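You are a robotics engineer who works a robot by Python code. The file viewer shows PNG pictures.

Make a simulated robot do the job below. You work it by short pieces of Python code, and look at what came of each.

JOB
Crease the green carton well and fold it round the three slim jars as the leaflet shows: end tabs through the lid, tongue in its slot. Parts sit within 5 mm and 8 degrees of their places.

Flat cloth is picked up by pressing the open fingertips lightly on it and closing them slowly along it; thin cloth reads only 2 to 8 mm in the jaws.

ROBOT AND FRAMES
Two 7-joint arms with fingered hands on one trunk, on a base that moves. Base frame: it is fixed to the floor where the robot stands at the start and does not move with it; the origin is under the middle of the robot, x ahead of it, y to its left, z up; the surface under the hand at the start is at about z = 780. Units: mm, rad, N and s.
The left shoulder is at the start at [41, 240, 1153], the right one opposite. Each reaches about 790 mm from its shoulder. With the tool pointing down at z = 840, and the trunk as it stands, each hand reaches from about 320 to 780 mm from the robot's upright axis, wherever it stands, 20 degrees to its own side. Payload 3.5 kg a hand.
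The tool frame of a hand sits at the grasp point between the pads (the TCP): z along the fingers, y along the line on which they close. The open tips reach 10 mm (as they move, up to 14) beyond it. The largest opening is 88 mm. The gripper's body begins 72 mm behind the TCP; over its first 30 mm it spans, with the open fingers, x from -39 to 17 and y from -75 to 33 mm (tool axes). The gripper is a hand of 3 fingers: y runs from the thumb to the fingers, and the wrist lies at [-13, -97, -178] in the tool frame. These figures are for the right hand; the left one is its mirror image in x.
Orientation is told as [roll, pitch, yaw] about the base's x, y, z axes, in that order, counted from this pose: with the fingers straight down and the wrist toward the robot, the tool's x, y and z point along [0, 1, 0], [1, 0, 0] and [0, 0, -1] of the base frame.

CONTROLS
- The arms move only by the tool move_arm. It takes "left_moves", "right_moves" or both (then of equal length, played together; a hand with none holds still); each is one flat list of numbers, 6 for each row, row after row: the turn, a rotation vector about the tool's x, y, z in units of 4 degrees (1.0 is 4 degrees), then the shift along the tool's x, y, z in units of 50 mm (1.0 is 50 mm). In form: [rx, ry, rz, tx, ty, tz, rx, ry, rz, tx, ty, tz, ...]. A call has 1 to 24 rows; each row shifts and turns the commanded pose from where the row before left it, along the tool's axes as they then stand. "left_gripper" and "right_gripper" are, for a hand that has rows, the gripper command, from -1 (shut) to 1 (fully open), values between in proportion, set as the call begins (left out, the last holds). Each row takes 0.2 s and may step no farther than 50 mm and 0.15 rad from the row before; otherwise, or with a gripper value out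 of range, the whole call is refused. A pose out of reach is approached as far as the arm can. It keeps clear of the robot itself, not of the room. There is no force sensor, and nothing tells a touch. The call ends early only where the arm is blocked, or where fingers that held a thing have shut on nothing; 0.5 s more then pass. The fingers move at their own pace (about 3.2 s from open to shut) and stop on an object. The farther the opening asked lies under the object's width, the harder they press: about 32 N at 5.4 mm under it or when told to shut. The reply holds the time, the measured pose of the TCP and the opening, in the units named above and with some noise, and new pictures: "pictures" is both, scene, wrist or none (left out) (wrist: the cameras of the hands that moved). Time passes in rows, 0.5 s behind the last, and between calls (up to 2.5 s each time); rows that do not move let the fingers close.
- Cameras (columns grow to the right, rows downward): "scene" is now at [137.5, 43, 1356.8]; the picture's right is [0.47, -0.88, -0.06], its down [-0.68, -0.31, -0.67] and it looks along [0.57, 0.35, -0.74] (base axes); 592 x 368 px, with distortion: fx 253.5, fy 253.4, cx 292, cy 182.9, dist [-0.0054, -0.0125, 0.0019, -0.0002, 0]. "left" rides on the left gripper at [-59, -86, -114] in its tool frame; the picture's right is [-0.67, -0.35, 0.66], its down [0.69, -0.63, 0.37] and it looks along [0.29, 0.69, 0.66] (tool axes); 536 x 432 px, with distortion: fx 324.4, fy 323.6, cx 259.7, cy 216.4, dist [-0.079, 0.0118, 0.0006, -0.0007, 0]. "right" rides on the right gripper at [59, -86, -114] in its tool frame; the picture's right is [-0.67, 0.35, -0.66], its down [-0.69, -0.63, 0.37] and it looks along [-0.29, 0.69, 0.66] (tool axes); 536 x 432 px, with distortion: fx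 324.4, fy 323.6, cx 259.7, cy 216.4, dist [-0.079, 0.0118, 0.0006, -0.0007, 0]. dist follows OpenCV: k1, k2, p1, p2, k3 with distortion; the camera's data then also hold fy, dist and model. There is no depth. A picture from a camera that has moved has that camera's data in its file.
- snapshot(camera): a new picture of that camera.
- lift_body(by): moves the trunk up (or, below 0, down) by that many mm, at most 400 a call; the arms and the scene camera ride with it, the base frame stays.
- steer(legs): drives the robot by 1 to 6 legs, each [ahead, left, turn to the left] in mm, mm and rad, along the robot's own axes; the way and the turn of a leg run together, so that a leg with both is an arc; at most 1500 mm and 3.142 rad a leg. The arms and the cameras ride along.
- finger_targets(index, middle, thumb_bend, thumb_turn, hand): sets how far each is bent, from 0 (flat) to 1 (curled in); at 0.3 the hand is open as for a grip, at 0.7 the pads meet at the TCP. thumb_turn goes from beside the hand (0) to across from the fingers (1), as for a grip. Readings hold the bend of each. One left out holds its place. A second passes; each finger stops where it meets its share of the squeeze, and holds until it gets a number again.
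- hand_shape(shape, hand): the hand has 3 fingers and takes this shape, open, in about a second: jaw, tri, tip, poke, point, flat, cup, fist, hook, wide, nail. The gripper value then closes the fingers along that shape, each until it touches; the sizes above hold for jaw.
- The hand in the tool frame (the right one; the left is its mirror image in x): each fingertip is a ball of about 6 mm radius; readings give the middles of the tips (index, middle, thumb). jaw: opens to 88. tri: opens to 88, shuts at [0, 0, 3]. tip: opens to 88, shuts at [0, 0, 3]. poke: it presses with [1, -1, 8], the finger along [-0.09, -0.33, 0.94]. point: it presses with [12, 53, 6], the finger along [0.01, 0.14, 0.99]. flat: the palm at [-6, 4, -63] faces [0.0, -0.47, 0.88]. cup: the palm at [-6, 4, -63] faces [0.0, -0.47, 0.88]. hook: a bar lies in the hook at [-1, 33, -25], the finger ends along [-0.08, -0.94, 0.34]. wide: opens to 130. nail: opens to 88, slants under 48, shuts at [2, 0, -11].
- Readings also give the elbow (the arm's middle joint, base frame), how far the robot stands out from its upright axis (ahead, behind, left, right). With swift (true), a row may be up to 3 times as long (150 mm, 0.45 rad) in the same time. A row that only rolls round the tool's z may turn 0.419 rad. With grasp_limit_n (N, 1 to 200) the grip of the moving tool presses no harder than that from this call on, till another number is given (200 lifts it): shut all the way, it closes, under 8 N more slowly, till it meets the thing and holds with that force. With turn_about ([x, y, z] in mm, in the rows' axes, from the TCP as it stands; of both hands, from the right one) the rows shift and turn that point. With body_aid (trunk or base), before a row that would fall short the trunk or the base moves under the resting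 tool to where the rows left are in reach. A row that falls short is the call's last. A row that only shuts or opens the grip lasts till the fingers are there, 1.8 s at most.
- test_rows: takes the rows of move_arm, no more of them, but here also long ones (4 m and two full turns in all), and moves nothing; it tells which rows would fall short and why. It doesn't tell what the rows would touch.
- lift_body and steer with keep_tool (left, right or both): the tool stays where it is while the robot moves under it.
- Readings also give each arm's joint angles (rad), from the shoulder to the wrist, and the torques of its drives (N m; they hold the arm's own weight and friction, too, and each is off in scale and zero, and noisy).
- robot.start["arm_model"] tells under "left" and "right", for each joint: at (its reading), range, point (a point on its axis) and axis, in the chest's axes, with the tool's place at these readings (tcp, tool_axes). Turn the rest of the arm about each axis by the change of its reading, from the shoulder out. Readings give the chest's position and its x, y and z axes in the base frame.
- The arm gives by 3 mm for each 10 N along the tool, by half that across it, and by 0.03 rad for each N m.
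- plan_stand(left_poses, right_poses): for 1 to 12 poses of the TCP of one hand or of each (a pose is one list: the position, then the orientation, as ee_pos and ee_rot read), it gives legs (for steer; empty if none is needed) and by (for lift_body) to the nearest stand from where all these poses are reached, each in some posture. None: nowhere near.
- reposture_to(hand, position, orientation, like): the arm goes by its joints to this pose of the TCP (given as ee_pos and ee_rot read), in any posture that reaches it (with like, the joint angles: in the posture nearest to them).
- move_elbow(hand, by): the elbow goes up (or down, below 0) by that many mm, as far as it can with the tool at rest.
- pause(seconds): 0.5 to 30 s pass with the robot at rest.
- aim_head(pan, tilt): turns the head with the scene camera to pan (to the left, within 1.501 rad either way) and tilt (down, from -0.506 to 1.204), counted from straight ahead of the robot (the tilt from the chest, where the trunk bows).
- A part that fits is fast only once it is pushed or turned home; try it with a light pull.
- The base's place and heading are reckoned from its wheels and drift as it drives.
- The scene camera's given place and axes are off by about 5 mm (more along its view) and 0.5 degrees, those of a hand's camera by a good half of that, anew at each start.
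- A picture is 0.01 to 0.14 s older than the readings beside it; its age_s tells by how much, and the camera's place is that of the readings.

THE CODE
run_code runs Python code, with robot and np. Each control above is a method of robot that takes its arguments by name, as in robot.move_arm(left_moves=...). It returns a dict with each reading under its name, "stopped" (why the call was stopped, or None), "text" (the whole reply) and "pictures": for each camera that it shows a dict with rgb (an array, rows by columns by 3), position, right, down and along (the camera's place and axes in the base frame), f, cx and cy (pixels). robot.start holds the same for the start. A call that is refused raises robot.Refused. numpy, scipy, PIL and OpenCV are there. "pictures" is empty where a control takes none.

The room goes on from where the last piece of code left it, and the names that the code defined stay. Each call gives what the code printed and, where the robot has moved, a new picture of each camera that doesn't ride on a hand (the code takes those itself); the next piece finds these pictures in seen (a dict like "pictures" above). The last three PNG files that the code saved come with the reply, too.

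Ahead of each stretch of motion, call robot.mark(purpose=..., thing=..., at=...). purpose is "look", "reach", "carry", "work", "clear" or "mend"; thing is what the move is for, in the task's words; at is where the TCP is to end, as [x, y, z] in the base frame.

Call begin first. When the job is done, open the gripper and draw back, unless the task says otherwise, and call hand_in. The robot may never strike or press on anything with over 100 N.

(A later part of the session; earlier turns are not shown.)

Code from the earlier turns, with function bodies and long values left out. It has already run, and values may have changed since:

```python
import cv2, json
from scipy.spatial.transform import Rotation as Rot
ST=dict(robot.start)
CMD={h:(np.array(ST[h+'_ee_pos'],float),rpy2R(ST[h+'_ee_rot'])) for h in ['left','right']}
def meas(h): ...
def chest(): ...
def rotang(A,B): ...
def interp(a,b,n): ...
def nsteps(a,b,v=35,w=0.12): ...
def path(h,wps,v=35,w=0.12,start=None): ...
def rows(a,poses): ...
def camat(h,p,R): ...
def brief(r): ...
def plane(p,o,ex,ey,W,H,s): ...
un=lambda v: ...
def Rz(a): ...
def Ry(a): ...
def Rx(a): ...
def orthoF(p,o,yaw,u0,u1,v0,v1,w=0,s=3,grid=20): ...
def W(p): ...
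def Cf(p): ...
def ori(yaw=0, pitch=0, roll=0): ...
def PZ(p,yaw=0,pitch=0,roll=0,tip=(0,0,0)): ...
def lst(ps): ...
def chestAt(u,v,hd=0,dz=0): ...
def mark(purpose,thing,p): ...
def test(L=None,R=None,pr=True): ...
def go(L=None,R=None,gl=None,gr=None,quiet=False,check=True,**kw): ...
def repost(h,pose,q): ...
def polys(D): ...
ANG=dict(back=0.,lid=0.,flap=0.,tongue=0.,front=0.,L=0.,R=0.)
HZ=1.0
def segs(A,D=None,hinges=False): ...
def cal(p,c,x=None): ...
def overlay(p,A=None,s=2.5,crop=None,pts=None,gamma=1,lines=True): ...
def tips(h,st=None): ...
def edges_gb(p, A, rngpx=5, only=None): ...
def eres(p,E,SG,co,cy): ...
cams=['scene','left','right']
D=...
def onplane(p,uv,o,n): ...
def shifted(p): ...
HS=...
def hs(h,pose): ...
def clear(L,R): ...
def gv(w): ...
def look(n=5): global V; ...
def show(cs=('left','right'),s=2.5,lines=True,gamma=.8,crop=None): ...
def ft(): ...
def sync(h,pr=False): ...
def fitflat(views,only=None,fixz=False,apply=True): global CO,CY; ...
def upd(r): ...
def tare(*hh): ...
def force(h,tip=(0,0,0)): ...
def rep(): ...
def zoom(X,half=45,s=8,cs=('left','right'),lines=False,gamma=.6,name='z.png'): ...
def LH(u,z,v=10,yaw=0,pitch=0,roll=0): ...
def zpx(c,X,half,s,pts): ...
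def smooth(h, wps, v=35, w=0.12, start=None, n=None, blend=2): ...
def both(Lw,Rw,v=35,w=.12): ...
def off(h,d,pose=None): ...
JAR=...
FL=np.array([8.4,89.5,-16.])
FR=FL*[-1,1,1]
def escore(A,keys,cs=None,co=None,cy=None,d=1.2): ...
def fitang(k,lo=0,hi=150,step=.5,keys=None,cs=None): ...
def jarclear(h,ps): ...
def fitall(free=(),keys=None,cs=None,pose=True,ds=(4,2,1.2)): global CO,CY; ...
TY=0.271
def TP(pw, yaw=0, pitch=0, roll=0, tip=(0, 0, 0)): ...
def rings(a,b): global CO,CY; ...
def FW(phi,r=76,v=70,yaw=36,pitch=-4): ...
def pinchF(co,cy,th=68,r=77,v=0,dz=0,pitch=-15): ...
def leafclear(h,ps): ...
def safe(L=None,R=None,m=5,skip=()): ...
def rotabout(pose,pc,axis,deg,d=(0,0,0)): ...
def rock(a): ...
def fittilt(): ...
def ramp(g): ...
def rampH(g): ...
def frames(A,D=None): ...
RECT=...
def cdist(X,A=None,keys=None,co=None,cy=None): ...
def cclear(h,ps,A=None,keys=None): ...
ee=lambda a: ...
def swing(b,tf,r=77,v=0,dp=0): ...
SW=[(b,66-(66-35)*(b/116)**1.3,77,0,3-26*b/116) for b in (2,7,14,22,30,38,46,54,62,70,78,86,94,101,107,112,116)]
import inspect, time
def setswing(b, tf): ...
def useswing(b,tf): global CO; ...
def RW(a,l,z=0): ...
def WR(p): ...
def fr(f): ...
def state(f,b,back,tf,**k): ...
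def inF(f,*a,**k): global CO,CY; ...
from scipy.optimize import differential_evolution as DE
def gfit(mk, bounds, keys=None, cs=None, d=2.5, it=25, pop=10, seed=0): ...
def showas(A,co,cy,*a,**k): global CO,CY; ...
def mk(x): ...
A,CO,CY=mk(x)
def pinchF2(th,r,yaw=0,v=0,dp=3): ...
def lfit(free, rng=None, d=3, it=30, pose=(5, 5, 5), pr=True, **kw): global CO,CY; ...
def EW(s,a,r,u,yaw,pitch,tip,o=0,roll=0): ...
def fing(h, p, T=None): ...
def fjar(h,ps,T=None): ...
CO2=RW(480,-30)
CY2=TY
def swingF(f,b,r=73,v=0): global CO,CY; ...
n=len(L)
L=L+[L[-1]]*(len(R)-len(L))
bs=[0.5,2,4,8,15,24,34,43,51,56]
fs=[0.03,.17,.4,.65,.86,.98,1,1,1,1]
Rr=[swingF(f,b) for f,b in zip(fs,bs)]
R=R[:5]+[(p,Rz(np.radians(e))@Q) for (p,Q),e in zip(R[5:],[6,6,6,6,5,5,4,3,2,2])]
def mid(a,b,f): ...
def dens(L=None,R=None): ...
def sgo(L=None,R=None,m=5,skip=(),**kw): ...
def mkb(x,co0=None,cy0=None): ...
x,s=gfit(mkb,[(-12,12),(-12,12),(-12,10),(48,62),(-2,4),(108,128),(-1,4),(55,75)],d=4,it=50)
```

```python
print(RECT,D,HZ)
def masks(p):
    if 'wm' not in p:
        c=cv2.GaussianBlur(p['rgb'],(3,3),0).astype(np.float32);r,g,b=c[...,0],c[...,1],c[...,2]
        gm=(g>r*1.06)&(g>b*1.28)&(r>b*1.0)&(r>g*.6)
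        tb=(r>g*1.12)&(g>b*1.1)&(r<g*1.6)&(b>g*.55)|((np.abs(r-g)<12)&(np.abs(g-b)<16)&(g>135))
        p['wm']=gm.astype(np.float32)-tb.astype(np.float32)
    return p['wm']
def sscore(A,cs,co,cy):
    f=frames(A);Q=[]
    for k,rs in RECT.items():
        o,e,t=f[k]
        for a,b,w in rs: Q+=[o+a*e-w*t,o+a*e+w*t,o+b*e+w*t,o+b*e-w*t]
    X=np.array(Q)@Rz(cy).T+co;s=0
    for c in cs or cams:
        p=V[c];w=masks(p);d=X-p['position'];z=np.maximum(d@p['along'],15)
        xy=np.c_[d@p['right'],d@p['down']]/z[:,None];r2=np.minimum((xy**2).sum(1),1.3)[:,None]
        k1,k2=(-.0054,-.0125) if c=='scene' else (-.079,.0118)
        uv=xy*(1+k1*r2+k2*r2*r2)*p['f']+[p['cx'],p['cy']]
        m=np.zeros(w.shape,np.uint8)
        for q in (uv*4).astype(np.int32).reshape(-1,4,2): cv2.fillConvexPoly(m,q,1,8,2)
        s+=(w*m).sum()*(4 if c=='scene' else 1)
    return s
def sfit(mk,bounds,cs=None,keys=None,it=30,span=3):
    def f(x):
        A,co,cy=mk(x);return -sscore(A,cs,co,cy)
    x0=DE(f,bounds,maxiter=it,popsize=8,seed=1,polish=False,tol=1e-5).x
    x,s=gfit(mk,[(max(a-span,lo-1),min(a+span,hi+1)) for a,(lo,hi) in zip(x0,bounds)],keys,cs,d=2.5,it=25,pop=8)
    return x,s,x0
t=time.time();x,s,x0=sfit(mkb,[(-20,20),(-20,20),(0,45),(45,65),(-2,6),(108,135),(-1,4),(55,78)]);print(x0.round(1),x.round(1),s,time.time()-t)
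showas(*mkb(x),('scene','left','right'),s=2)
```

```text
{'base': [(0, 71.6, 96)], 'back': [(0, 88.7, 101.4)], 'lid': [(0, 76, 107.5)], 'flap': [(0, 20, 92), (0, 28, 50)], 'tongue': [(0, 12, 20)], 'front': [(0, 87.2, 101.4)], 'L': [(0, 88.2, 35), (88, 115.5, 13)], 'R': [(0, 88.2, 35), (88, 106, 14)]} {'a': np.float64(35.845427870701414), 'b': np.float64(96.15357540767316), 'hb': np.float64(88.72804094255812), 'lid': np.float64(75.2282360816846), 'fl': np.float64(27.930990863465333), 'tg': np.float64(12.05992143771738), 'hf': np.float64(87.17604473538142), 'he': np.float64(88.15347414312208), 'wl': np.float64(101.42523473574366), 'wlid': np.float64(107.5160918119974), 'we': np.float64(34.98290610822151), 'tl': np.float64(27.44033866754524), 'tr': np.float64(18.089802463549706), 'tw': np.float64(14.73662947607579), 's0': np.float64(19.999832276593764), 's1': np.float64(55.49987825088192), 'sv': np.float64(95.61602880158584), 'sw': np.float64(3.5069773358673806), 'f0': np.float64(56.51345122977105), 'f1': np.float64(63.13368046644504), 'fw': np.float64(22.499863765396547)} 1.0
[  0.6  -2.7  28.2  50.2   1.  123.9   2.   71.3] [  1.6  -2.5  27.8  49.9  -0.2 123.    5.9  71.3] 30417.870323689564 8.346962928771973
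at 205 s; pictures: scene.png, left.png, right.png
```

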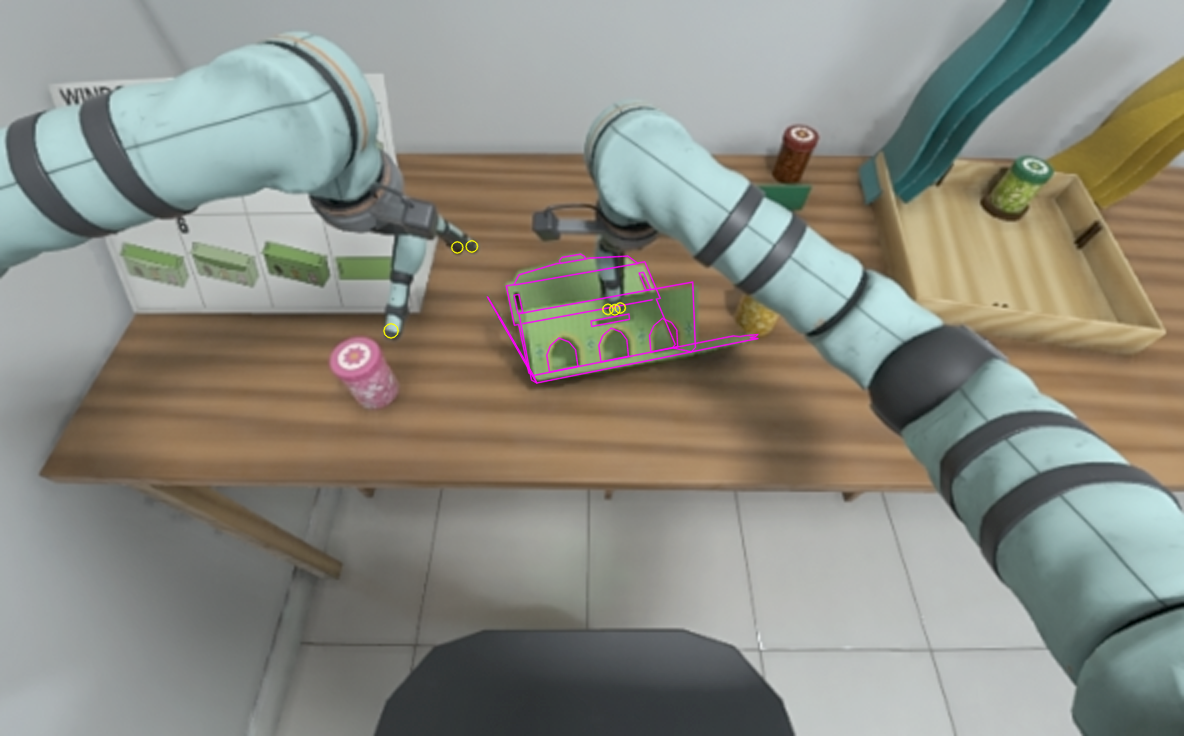

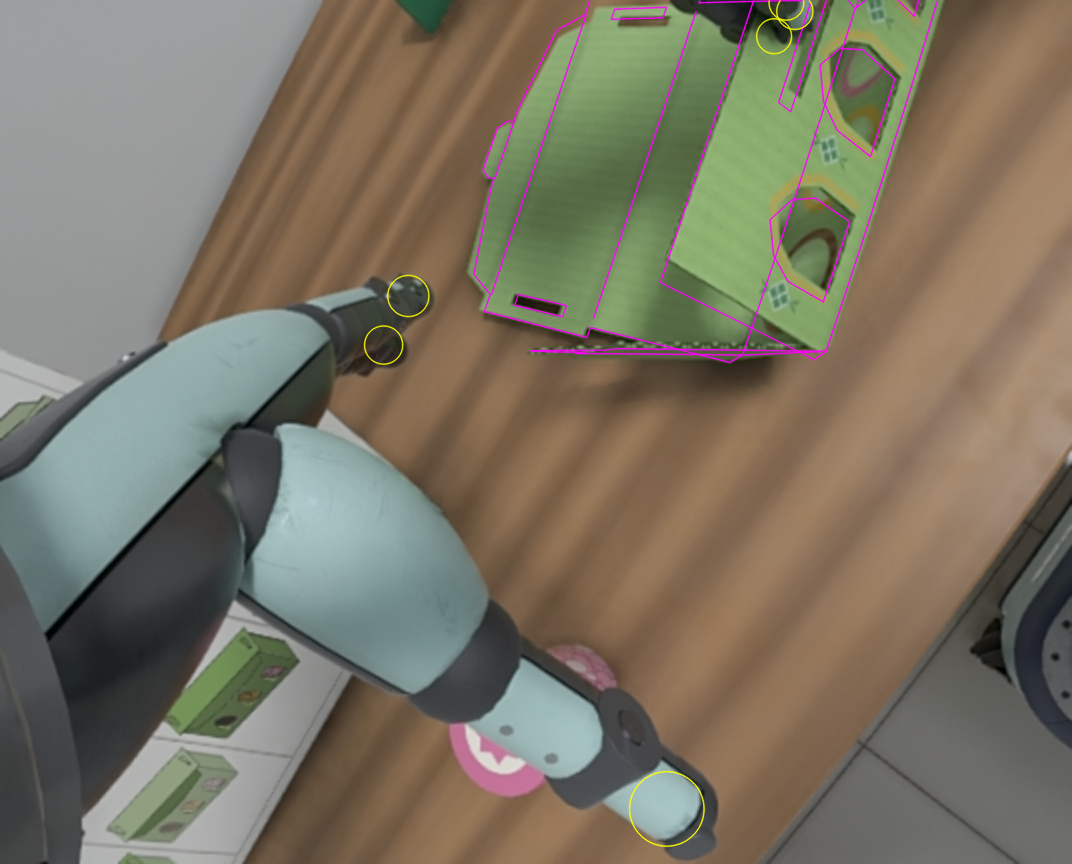

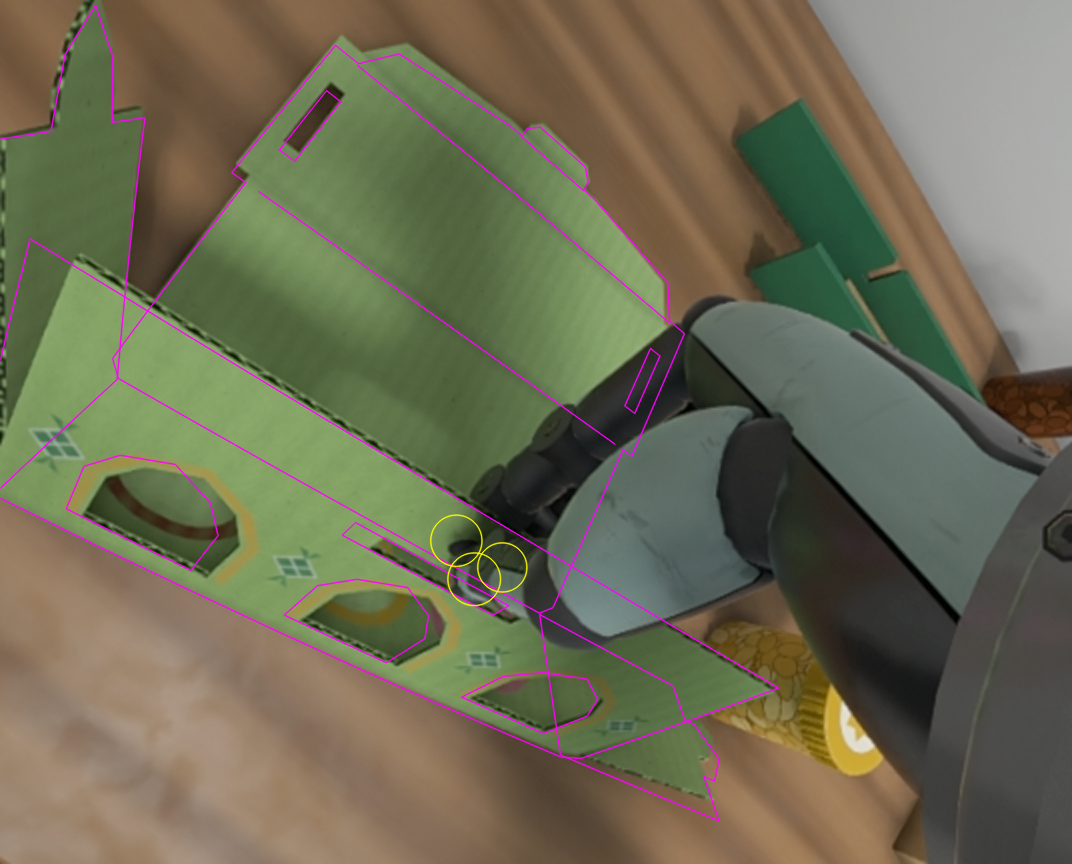

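```python
def mkr(x):
    A,co,cy=mkb(x);A['roll']=x[8]*.5;return A,co,cy
x,s,x0=sfit(mkr,[(-12,12),(-12,12),(18,38),(44,60),(-4,4),(115,130),(0,12),(64,78),(-14,8)],it=50);print(x0.round(1),x.round(1),s)
A,co,cy=mkr(x);showas(A,co,cy,('right',),s=2)
f=frames(A);o,e,t=f['front'];q=(tips('right')-co)@Rz(cy)-o;print('pinch r,v',(q@e).round(1),(q@t).round(1))
print({k:round(min(v.min() for v in cdist(np.array([J-[0,0,z] for z in (0,40,80)]),A,None,co,cy).values())-28) for k,J in JAR.items()})
```

```text
[  3.6  -4.   27.9  47.7  -0.  123.9   4.   70.1   5.2] [  2.7  -6.   27.7  50.4   0.6 122.1   4.2  68.8   7.7] 41451.05784226369
pinch r,v [73.  72.4 74.1] [ 8.8 -6.   2.8]
{'yellow': 13, 'pink': 143, 'red': 320}
at 205 s; pictures: right.png
```

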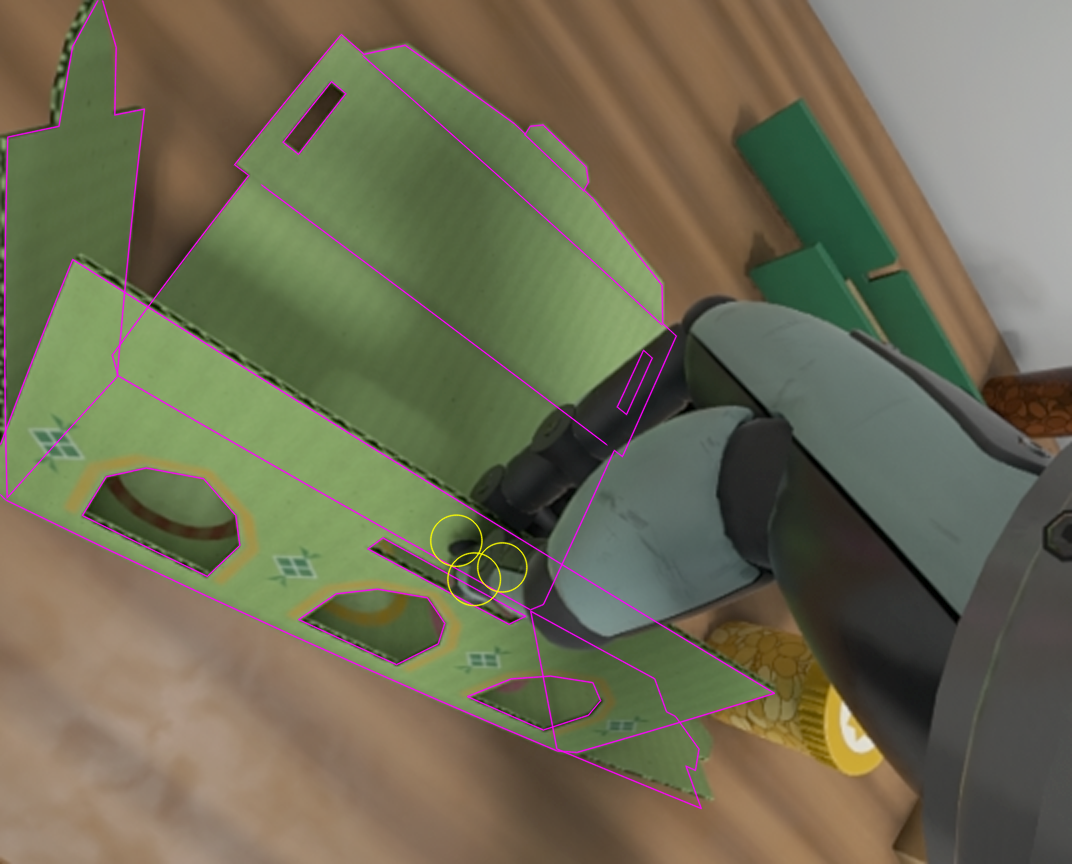

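```python
CO,CY=CO2.copy(),CY2
p,Q=CMD['right']
tgt=(p+[0,0,-4],Rz(cy-np.radians(13))@Rx(np.radians(-3.9))@Rz(-cy)@Q)
mark('carry','green carton: set it down square',tgt[0])
sgo(None,smooth('right',[tgt],n=4))
R=[CMD['right']]+smooth('right',[(tgt[0]-tgt[1][:,2]*36,tgt[1]),PZ([15,-110,165],25,15),PZ([-25,-240,125],65,2),PZ([-12,-200,55],86,-5,tip=FR)],v=40,w=.135)
L=[CMD['left']]*6+smooth('left',[PZ([62,10,190],0,27)],n=len(R)-6)
print(clear(L,R),len(R))
mark('reach','green carton: right end wall',R[-1][0])
sgo(L,R,gr=gv(40))
upd(robot.hand_shape(shape='jaw',hand='left'));upd(robot.hand_shape(shape='flat',hand='right'))
look(5);ft()
x,s,x0=sfit(mkb,[(-20,20),(-20,20),(-20,25),(45,68),(-1,2),(110,140),(-1,1.5),(60,78)]);print(x0.round(1),x.round(1),s)
showas(*mkb(x),('scene','left','right'),s=2)
```

```text
(48.1, 0, [4, 8]) 16
left jaw [0.3, 0.3, 0.36, 0.97] [[-4.7, 50.5, 2.3], [8.6, 50.5, 3.5], [0.4, -49.9, 0.4]] -> carton [[105.5, 5.3, 164.8], [105.0, 18.6, 163.7], [17.1, 10.6, 212.3]]
right flat [0.03, 0.05, 0.71, 0.21] [[10.0, 78.6, -18.1], [-8.7, 84.1, -10.8], [38.9, 44.7, -37.8]] -> carton [[-31.3, -210.5, 57.7], [-12.2, -205.7, 50.8], [-62.6, -243.8, 74.6]]
[  0.6  -1.9  -1.5  50.1  -0.5 120.3  -0.4  68.9] [ -0.9  -1.4  -2.3  52.9   0.7 118.6  -1.3  67.5] 37282.52834358779
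at 214 s; pictures: scene, scene.png, left.png, right.png
```

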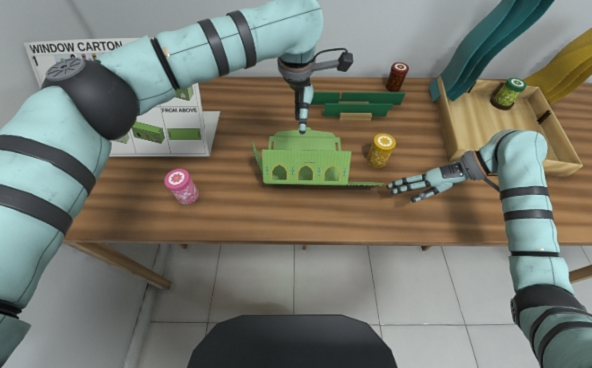

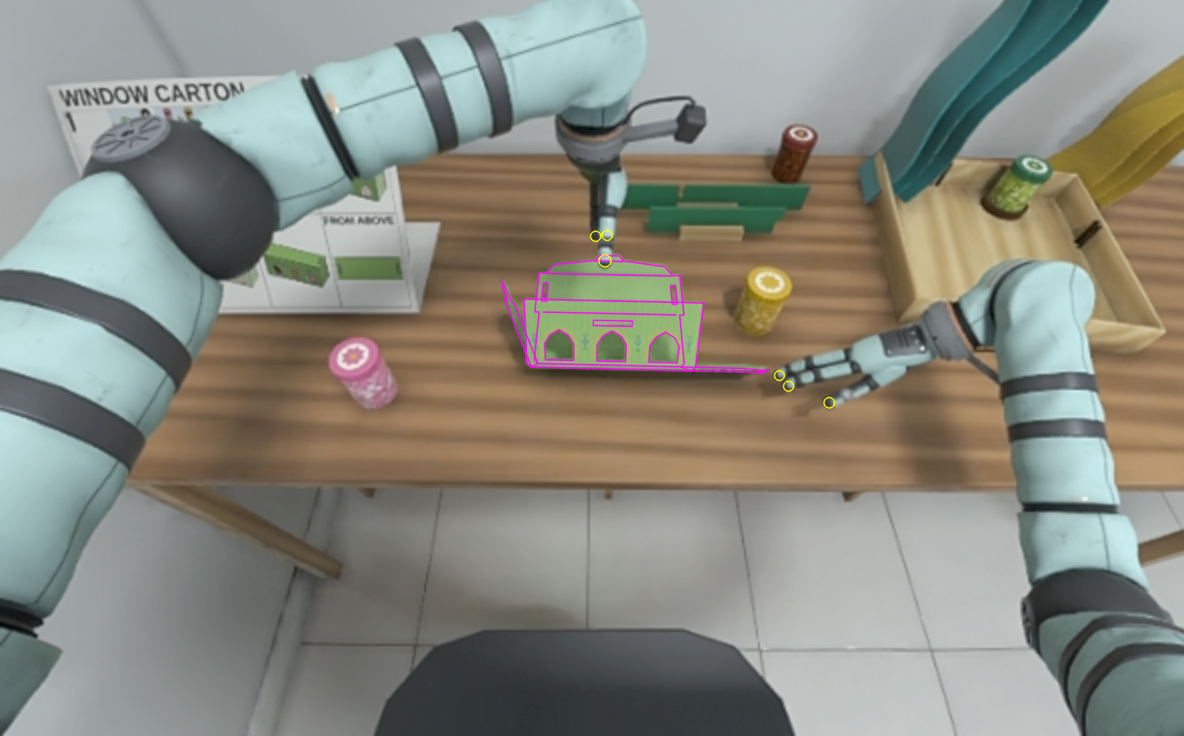

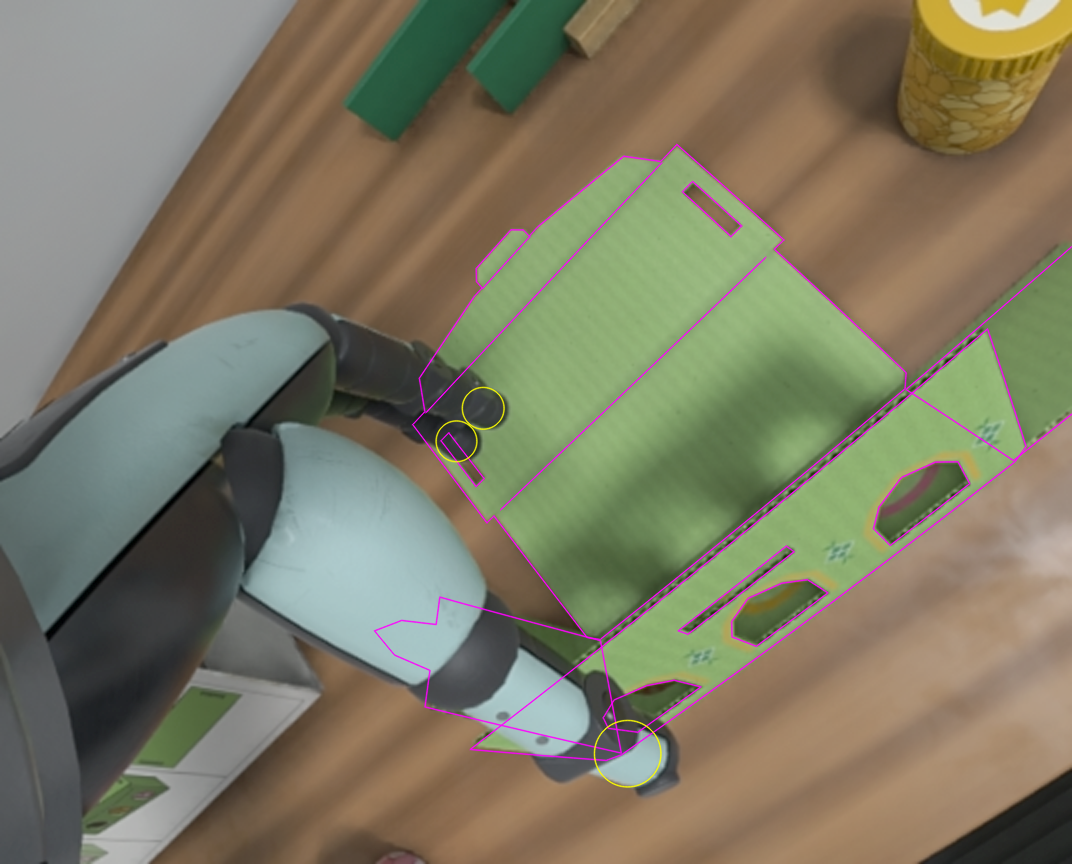

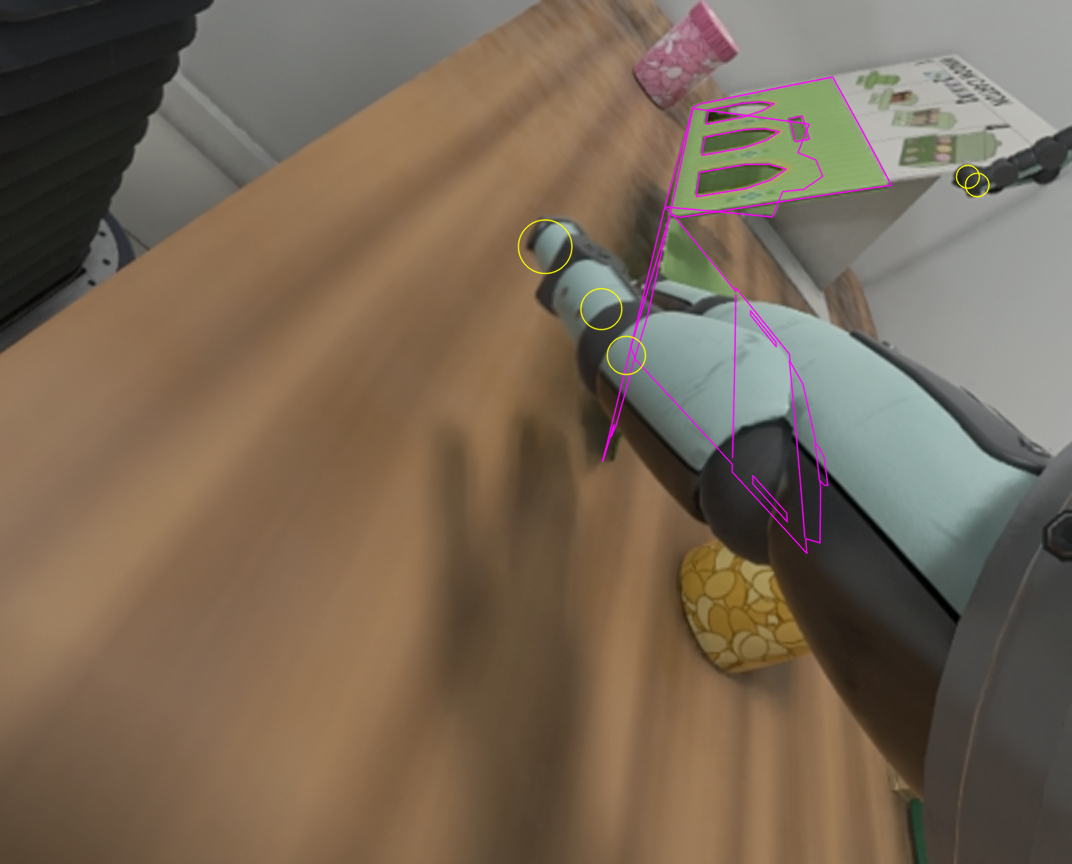

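```python
CO=CO2+Rz(CY2)@np.r_[x[:2],0];CY=CY2+np.radians(x[2]/2);CO2,CY2=CO.copy(),CY;CO_flat,CY_flat=CO.copy(),CY
g=swing(52,66.8,77.5,-3,-5)
L=smooth('left',[swing(52,66.8,120,-3,-4),g],v=14)
R=smooth('right',[PZ([-22,-190,22],89,-10,tip=FR),PZ([-10,-168,9.5],90,-12,tip=FR)],n=len(L))
mark('reach','green carton: front wall',g[0])
sgo(L,R,gl=gv(26),grasp_limit_n=10)
go([g]*3,None,gl=-1,grasp_limit_n=10,quiet=True)
look(5);ft();print(ST['left_opening'])
x,s,x0=sfit(mkb,[(-10,10),(-10,10),(-24,14),(45,60),(-1,2),(112,125),(-1,2.5),(64,72)]);print(x0.round(1),x.round(1),s)
showas(*mkb(x),('left','right'),s=2)
```

```text
left jaw [0.7, 0.71, 0.69, 1.0] [[-5.2, 3.1, 4.1], [9.4, 4.3, 1.3], [0.3, -6.6, 2.0]] -> carton [[29.3, -7.2, 119.5], [31.5, 7.4, 121.6], [21.3, -1.7, 125.3]]
right flat [0.0, 0.01, 0.7, 0.0] [[9.2, 80.8, -20.4], [-9.4, 88.5, -16.3], [34.9, 48.2, -40.0]] -> carton [[-29.1, -177.5, 13.7], [-10.5, -169.1, 11.4], [-54.9, -213.4, 25.9]]
0.0
[  2.   -0.1  -0.2  51.3   0.  117.4   0.2  69.4] [  2.5  -0.3  -0.3  51.4  -0.3 116.   -0.7  68.8] 38069.72301453256
at 218 s; pictures: scene, left.png, right.png
```

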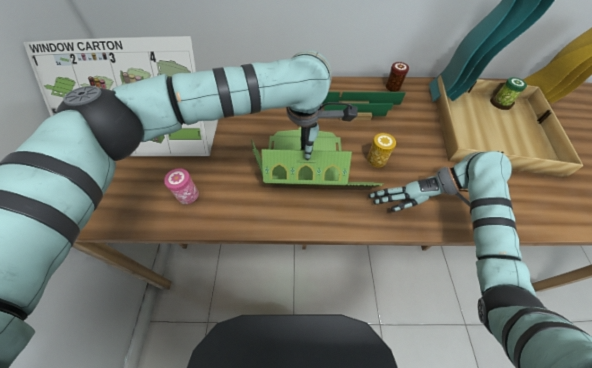

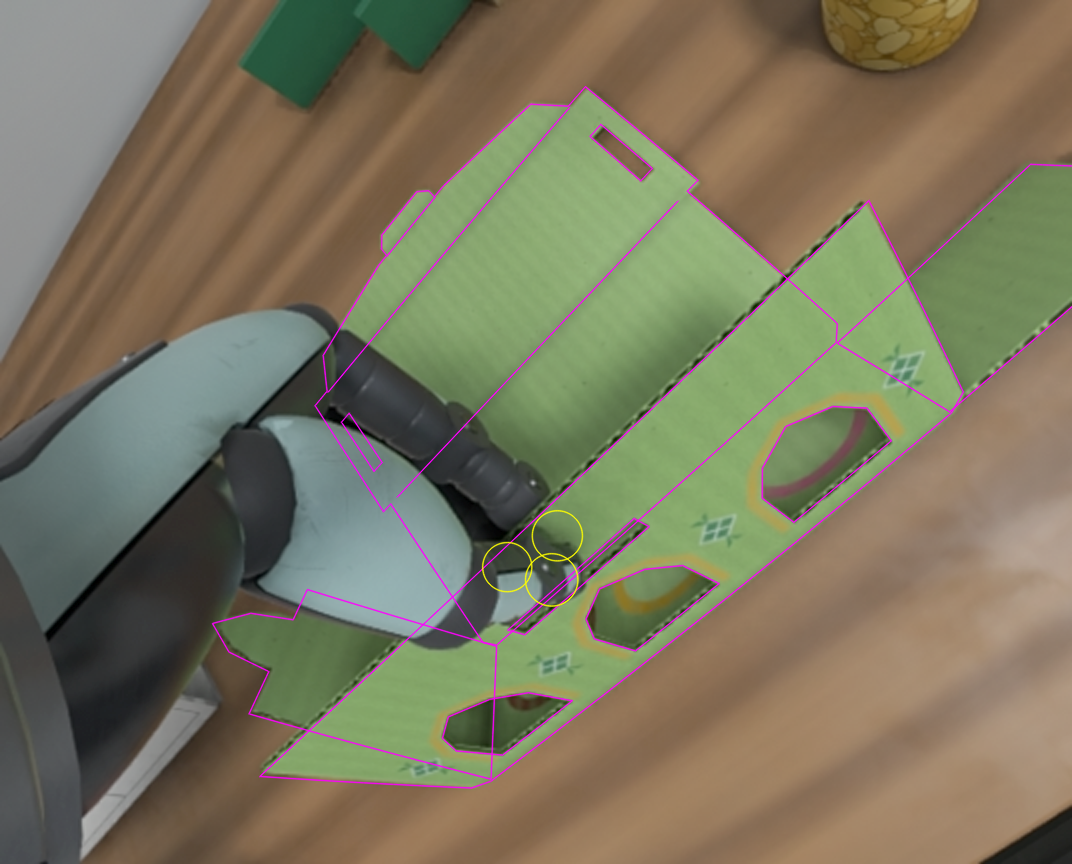

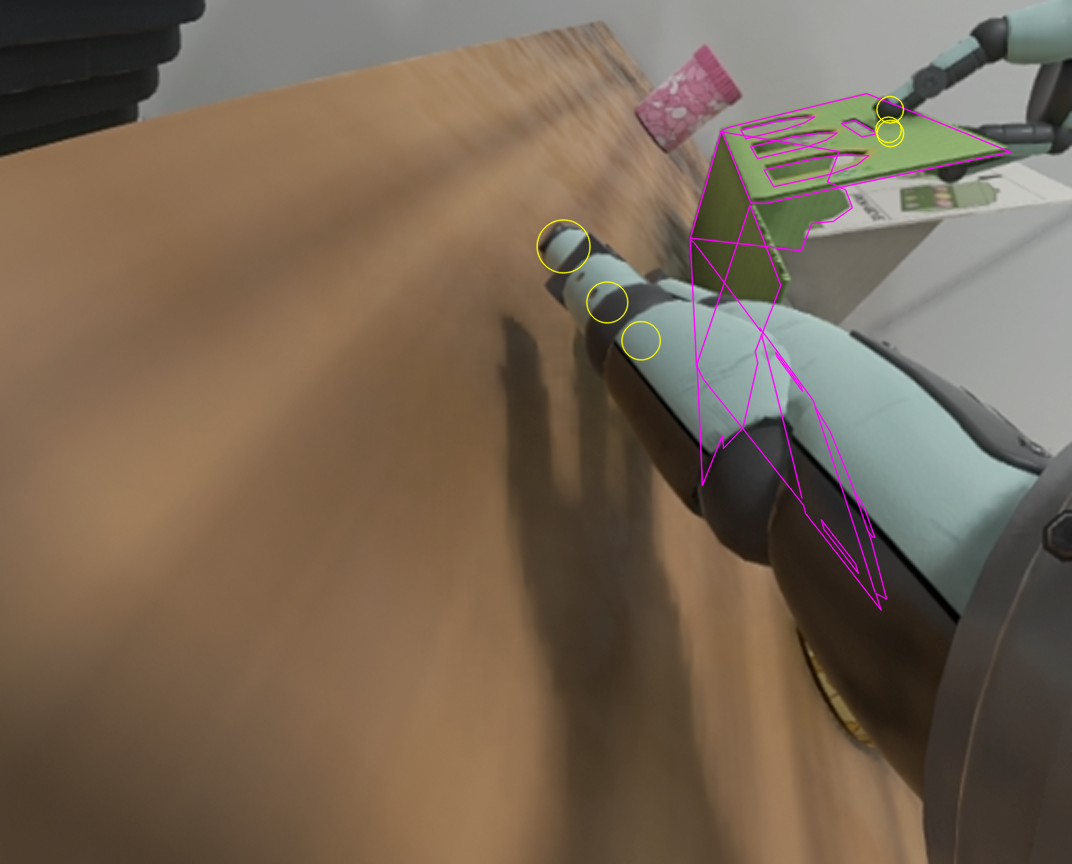

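```python
CO=CO2+Rz(CY2)@np.r_[2.3,0,0];tare()
L=[swing(b,tf,77.5,-3,dp) for b,tf,dp in [(48,66,-4),(41,67,-3),(33,68,-2),(25,69,0),(17,70,1),(10,71,2),(4,72,3),(0,73,3)]]
R=smooth('right',[PZ([-8,-168,8.5],90,-12,tip=FR)],n=3)
mark('work','green carton: set the base down with the right end wall on the fingers',L[-1][0])
sgo(L,R)
sgo([pinchF2(th,r,0,-3) for th,r in [(74,75.5),(77,73.5),(82,72),(87,71)]],None,gl=-1,grasp_limit_n=25)
look(5);rep()
def lfit(free,pose=(5,5,5),pr=True,sil=True,**kw):
    global CO,CY
    ks=list(free);co0,cy0,A0=CO.copy(),CY,dict(ANG)
    def mk(x): return {**A0,**dict(zip(ks,map(float,x[3:])))},co0+Rz(cy0)@np.r_[x[:2],0],cy0+np.radians(x[2]*.5)
    B=[(-pose[0],pose[0]),(-pose[1],pose[1]),(-2*pose[2],2*pose[2])]+[free[k] for k in ks]
    x,s=sfit(mk,B,**kw)[:2] if sil else gfit(mk,B,**kw)
    A,CO,CY=mk(x);ANG.update(A)
    if pr: print('shift',x[:2].round(1),'yaw',round(x[2]/2,1),{k:round(ANG[k],1) for k in ks},'score',round(s))
ANG.update(roll=0,tilt=0,dz=0)
lfit(dict(back=(40,54),front=(70,92),L=(62,74),R=(0,25),tilt=(-2,15),dz=(0,3)),pose=(14,14,12))
show(('scene','left','right'),s=2)
```

```text
left jaw [0.7, 0.71, 0.7, 1.0] [[-4.5, 1.6, 3.1], [8.6, 2.8, 2.7], [-1.1, -6.4, 2.1]] -> carton [[-37.9, -7.6, 73.4], [-36.7, 5.5, 73.8], [-45.9, -4.2, 74.4]]
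right flat [0.0, 0.01, 0.7, 0.0] [[9.2, 80.8, -20.4], [-9.4, 88.5, -16.3], [34.9, 48.2, -40.0]] -> carton [[-26.8, -177.3, 12.7], [-8.2, -168.9, 10.4], [-52.6, -213.2, 24.9]]
F on L [-0.8  0.  11.2] on R [ 0.3 -0.6 -0.5]
shift [0.  2.7] yaw 2.4 {'back': 48.8, 'front': 83.5, 'L': 68.4, 'R': 18.1, 'tilt': -1.8, 'dz': -0.7} score 38663
at 221 s; pictures: scene, scene.png, left.png, right.png
```

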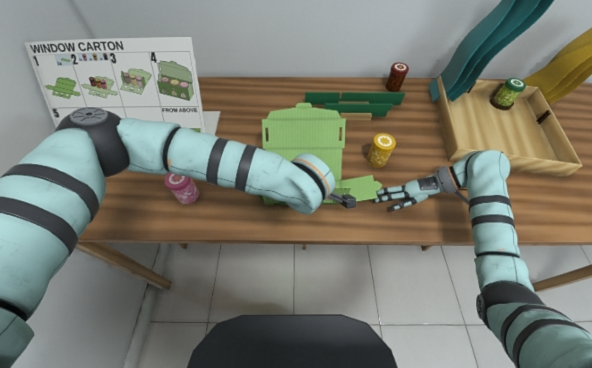

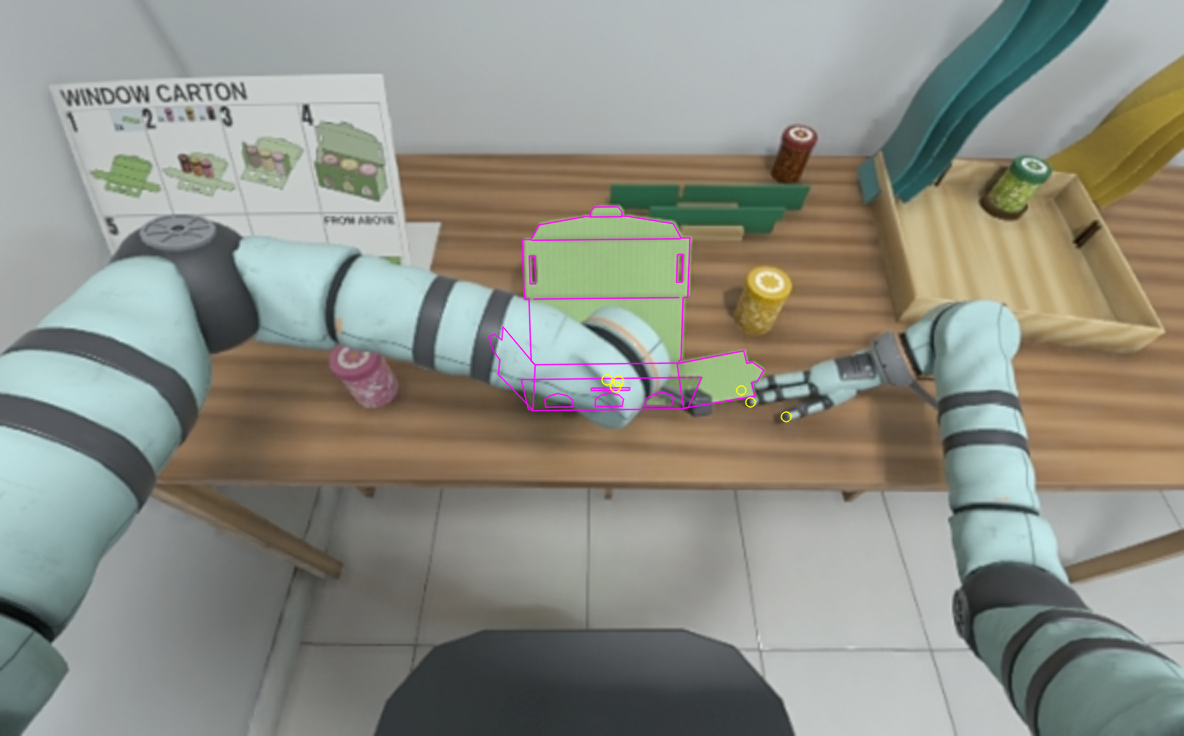

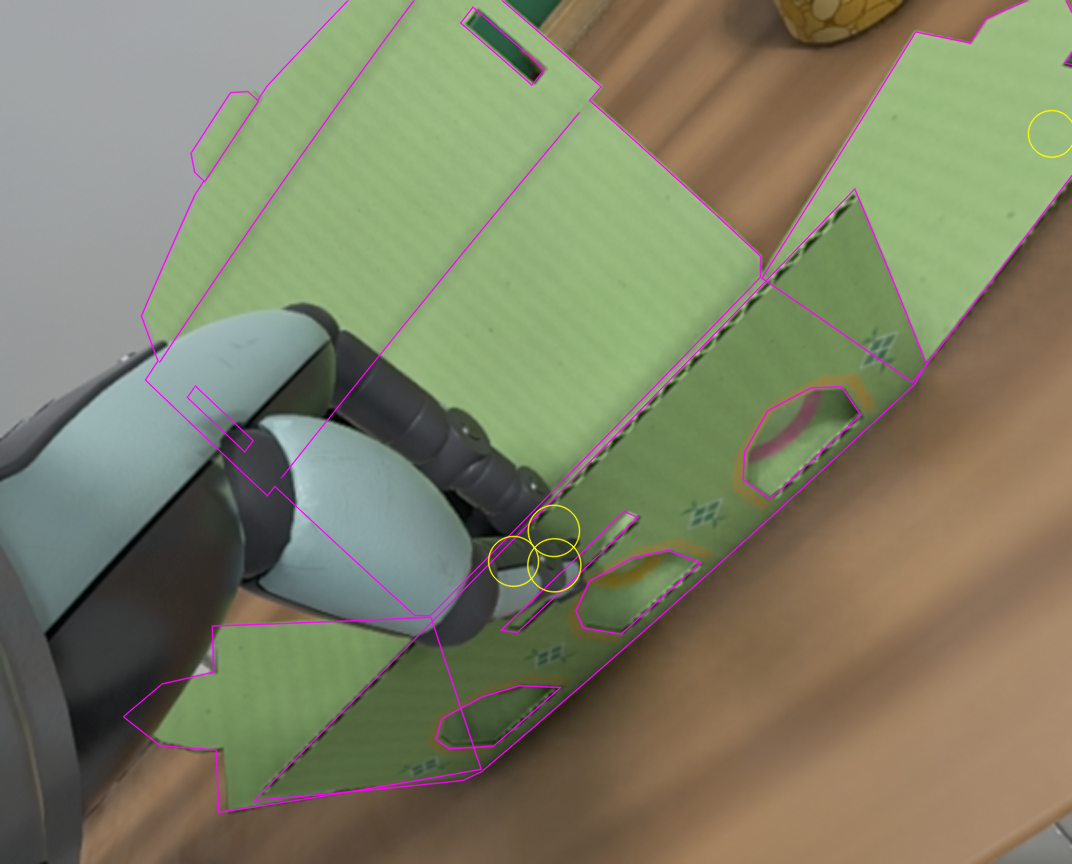

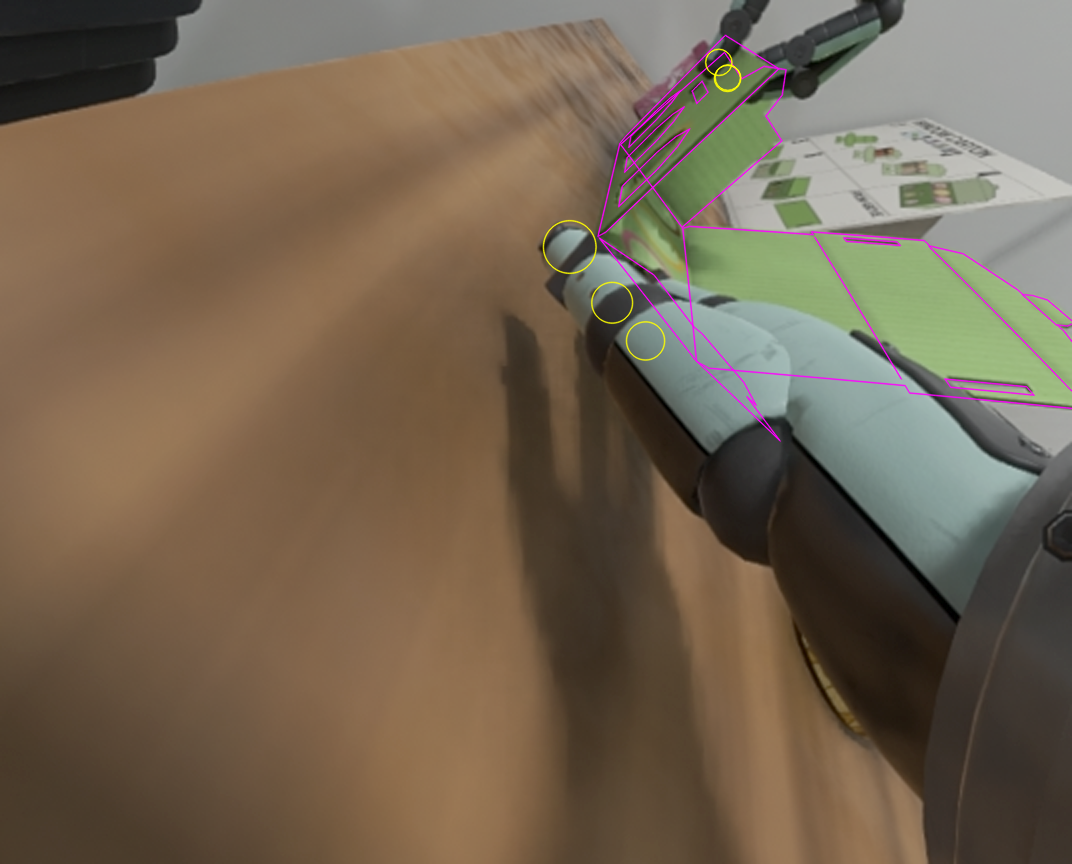

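```python
R=[EW(-1,a,r,u,y,p,FR,o=7.5) for a,r,u,y,p in [(17,74,-15,88,-12),(25,75,-16,88,-12),(35,75,-16,88,-10),(45,75,-15,88,-7),(56,75,-13,88,-3),(67,75,-9,88,2),(78,75,-4,88,7),(89,75,-2,88,12),(100,75,-1,88,17),(110,75,-1,88,21),(116,75,-1,88,23),(119,75,-1,88,23)]]
print({k:round((v-fing('right',R[-1])[:,3]).min()) for k,v in cdist(fing('right',R[-1])[:,:3]).items()},[round((cdist(fing('right',p)[:,:3])['front']-fing('right',p)[:,3]).min()) for p in R])
mark('work','green carton: crease the right end wall',R[-1][0])
sgo(None,R)
look(5);rep()
lfit(dict(back=(44,54),front=(78,92),L=(64,72),R=(105,122),tilt=(-2,3),dz=(0,2)),pose=(6,6,5))
show(('left','right'),s=2)
```

```text
{'base': 65, 'back': 69, 'lid': 90, 'flap': 138, 'tongue': 174, 'front': 14, 'L': 171, 'R': 70} [66, 64, 59, 53, 45, 35, 25, 18, 17, 17, 16, 14]
left jaw [0.7, 0.71, 0.7, 1.0] [[-4.5, 1.6, 3.1], [8.6, 2.8, 2.7], [-1.1, -6.4, 2.1]] -> carton [[-38.3, -8.7, 73.4], [-36.6, 4.3, 73.8], [-46.2, -5.0, 74.4]]
right flat [0.0, 0.0, 0.7, 0.0] [[9.2, 80.8, -20.4], [-7.5, 90.1, -16.9], [34.9, 48.2, -40.0]] -> carton [[-17.9, -71.5, 80.5], [-0.9, -65.0, 73.7], [-44.6, -92.9, 111.0]]
F on L [-1.6 -0.3 11.5] on R [-2.2  0.8 -1.8]
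shift [-0.1 -0. ] yaw -0.3 {'back': 48.7, 'front': 83.3, 'L': 68.6, 'R': 119.0, 'tilt': -1.9, 'dz': -0.7} score 38436
at 224 s; pictures: scene, left.png, right.png
```

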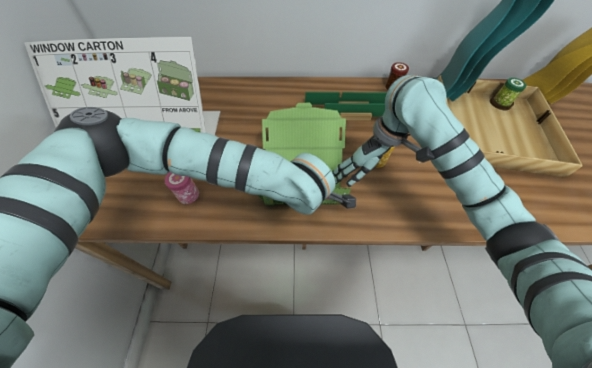

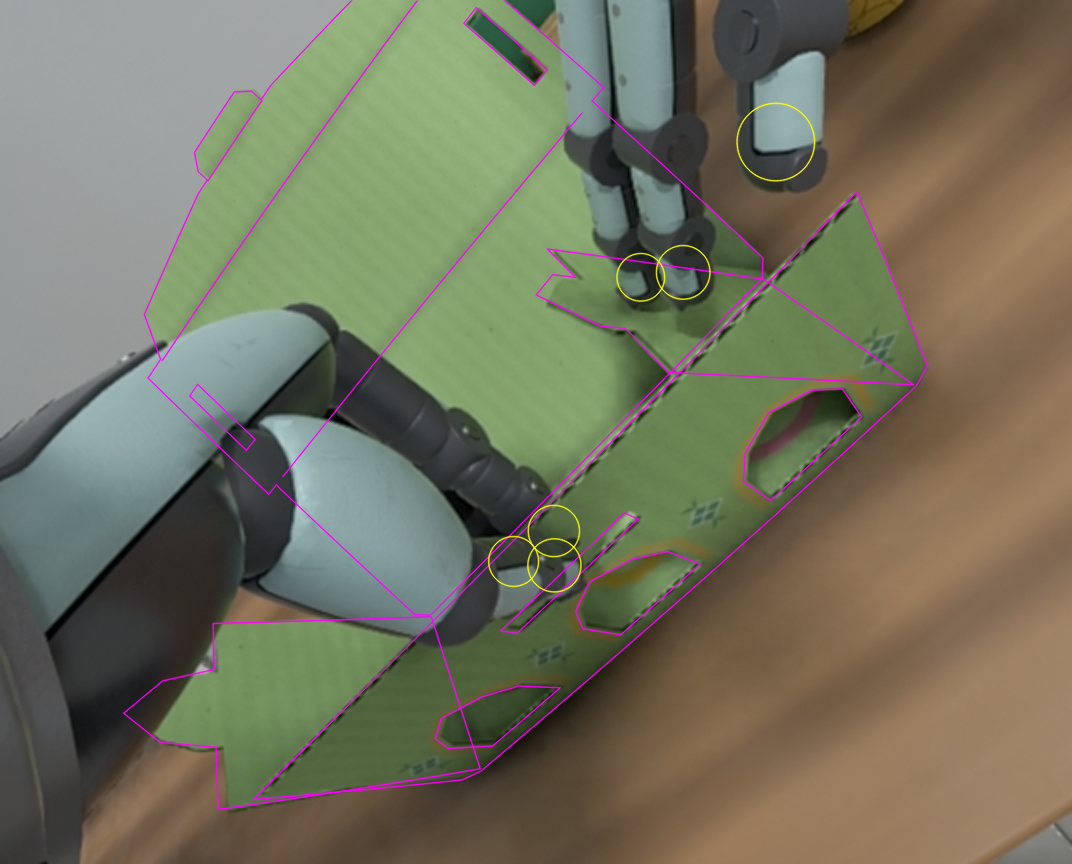

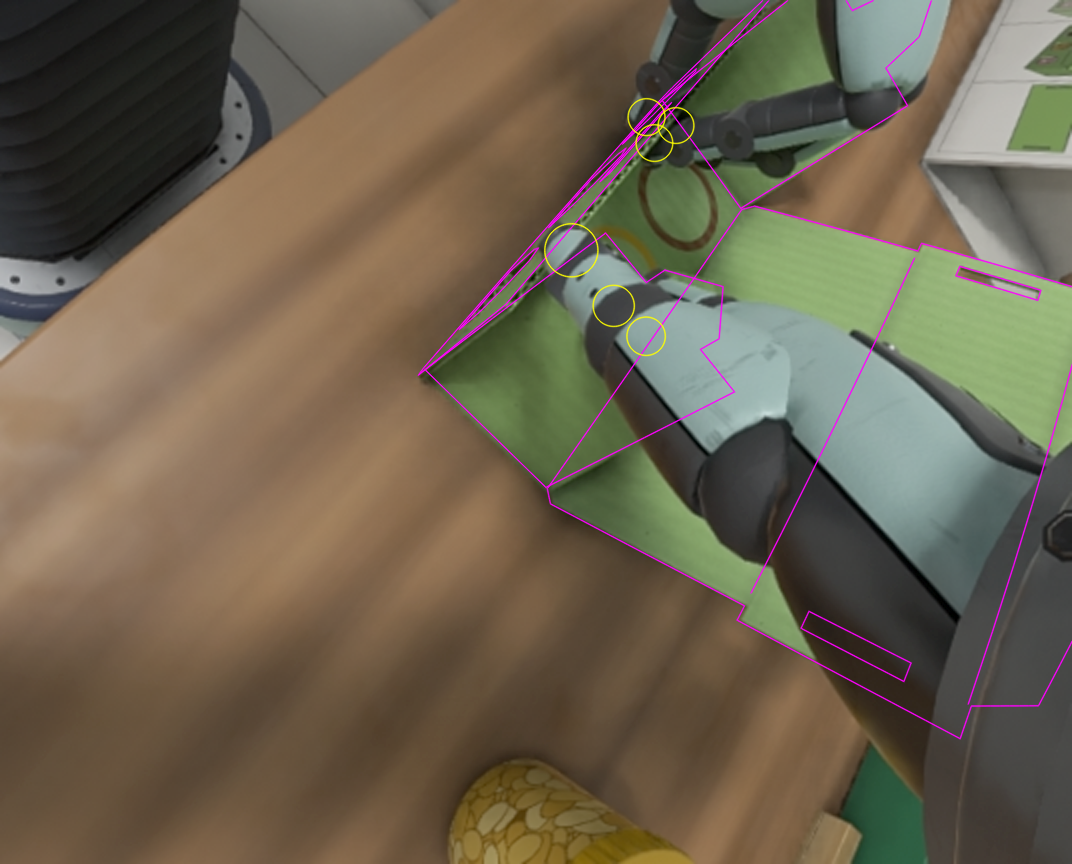

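```python
upd(robot.pause(seconds=10))
ANG.update(tilt=0,dz=0,back=47,front=85)
Jy=Cf(JAR['yellow']);print(Jy)
Jy=np.ravel(Jy)
R=smooth('right',[EW(-1,98,76,-1,86,20,FR,o=7.5),EW(-1,72,78,-1,84,14,FR,o=7.5),PZ([5,-160,100],82,8,tip=FR),PZ([Jy[0]-25,Jy[1]-25,135],78,0)],v=30)
L=[CMD['left']]*4+[pinchF2(th,r,-1,-2) for th,r in [(83,72),(77,73),(70,73.3),(64,73.5),(60,73.5)]]
mark('reach','yellow jar',W([Jy[0],Jy[1],76]))
sgo(L,R,gl=-1,grasp_limit_n=12)
upd(robot.hand_shape(shape='jaw',hand='right'))
look(5);ft()
lfit(dict(back=(44,54),front=(55,66),L=(64,72),R=(55,75),tilt=(-2,2),dz=(0,2)),pose=(10,8,8))
show(('scene','left','right'),s=2)
```

```text
[ 105.407 -211.035   85.16 ]
left jaw [0.7, 0.7, 0.7, 1.0] [[-1.1, 2.1, 3.0], [9.8, 4.1, 3.7], [0.6, -6.8, 2.6]] -> carton [[-69.3, -1.9, 62.8], [-67.1, 8.9, 63.1], [-77.4, -0.1, 59.1]]
right jaw [0.29, 0.28, 0.14, 0.89] [[4.9, 50.8, 2.0], [-8.9, 53.6, 3.8], [8.8, -44.1, 3.0]] -> carton [[85.9, -184.3, 137.4], [100.0, -184.4, 135.7], [62.6, -276.4, 136.2]]
shift [3.7 1.7] yaw -2.1 {'back': 48.4, 'front': 55.8, 'L': 68.0, 'R': 69.2, 'tilt': -1.3, 'dz': -1.4} score 44342
at 237 s; pictures: scene, scene.png, left.png, right.png
```

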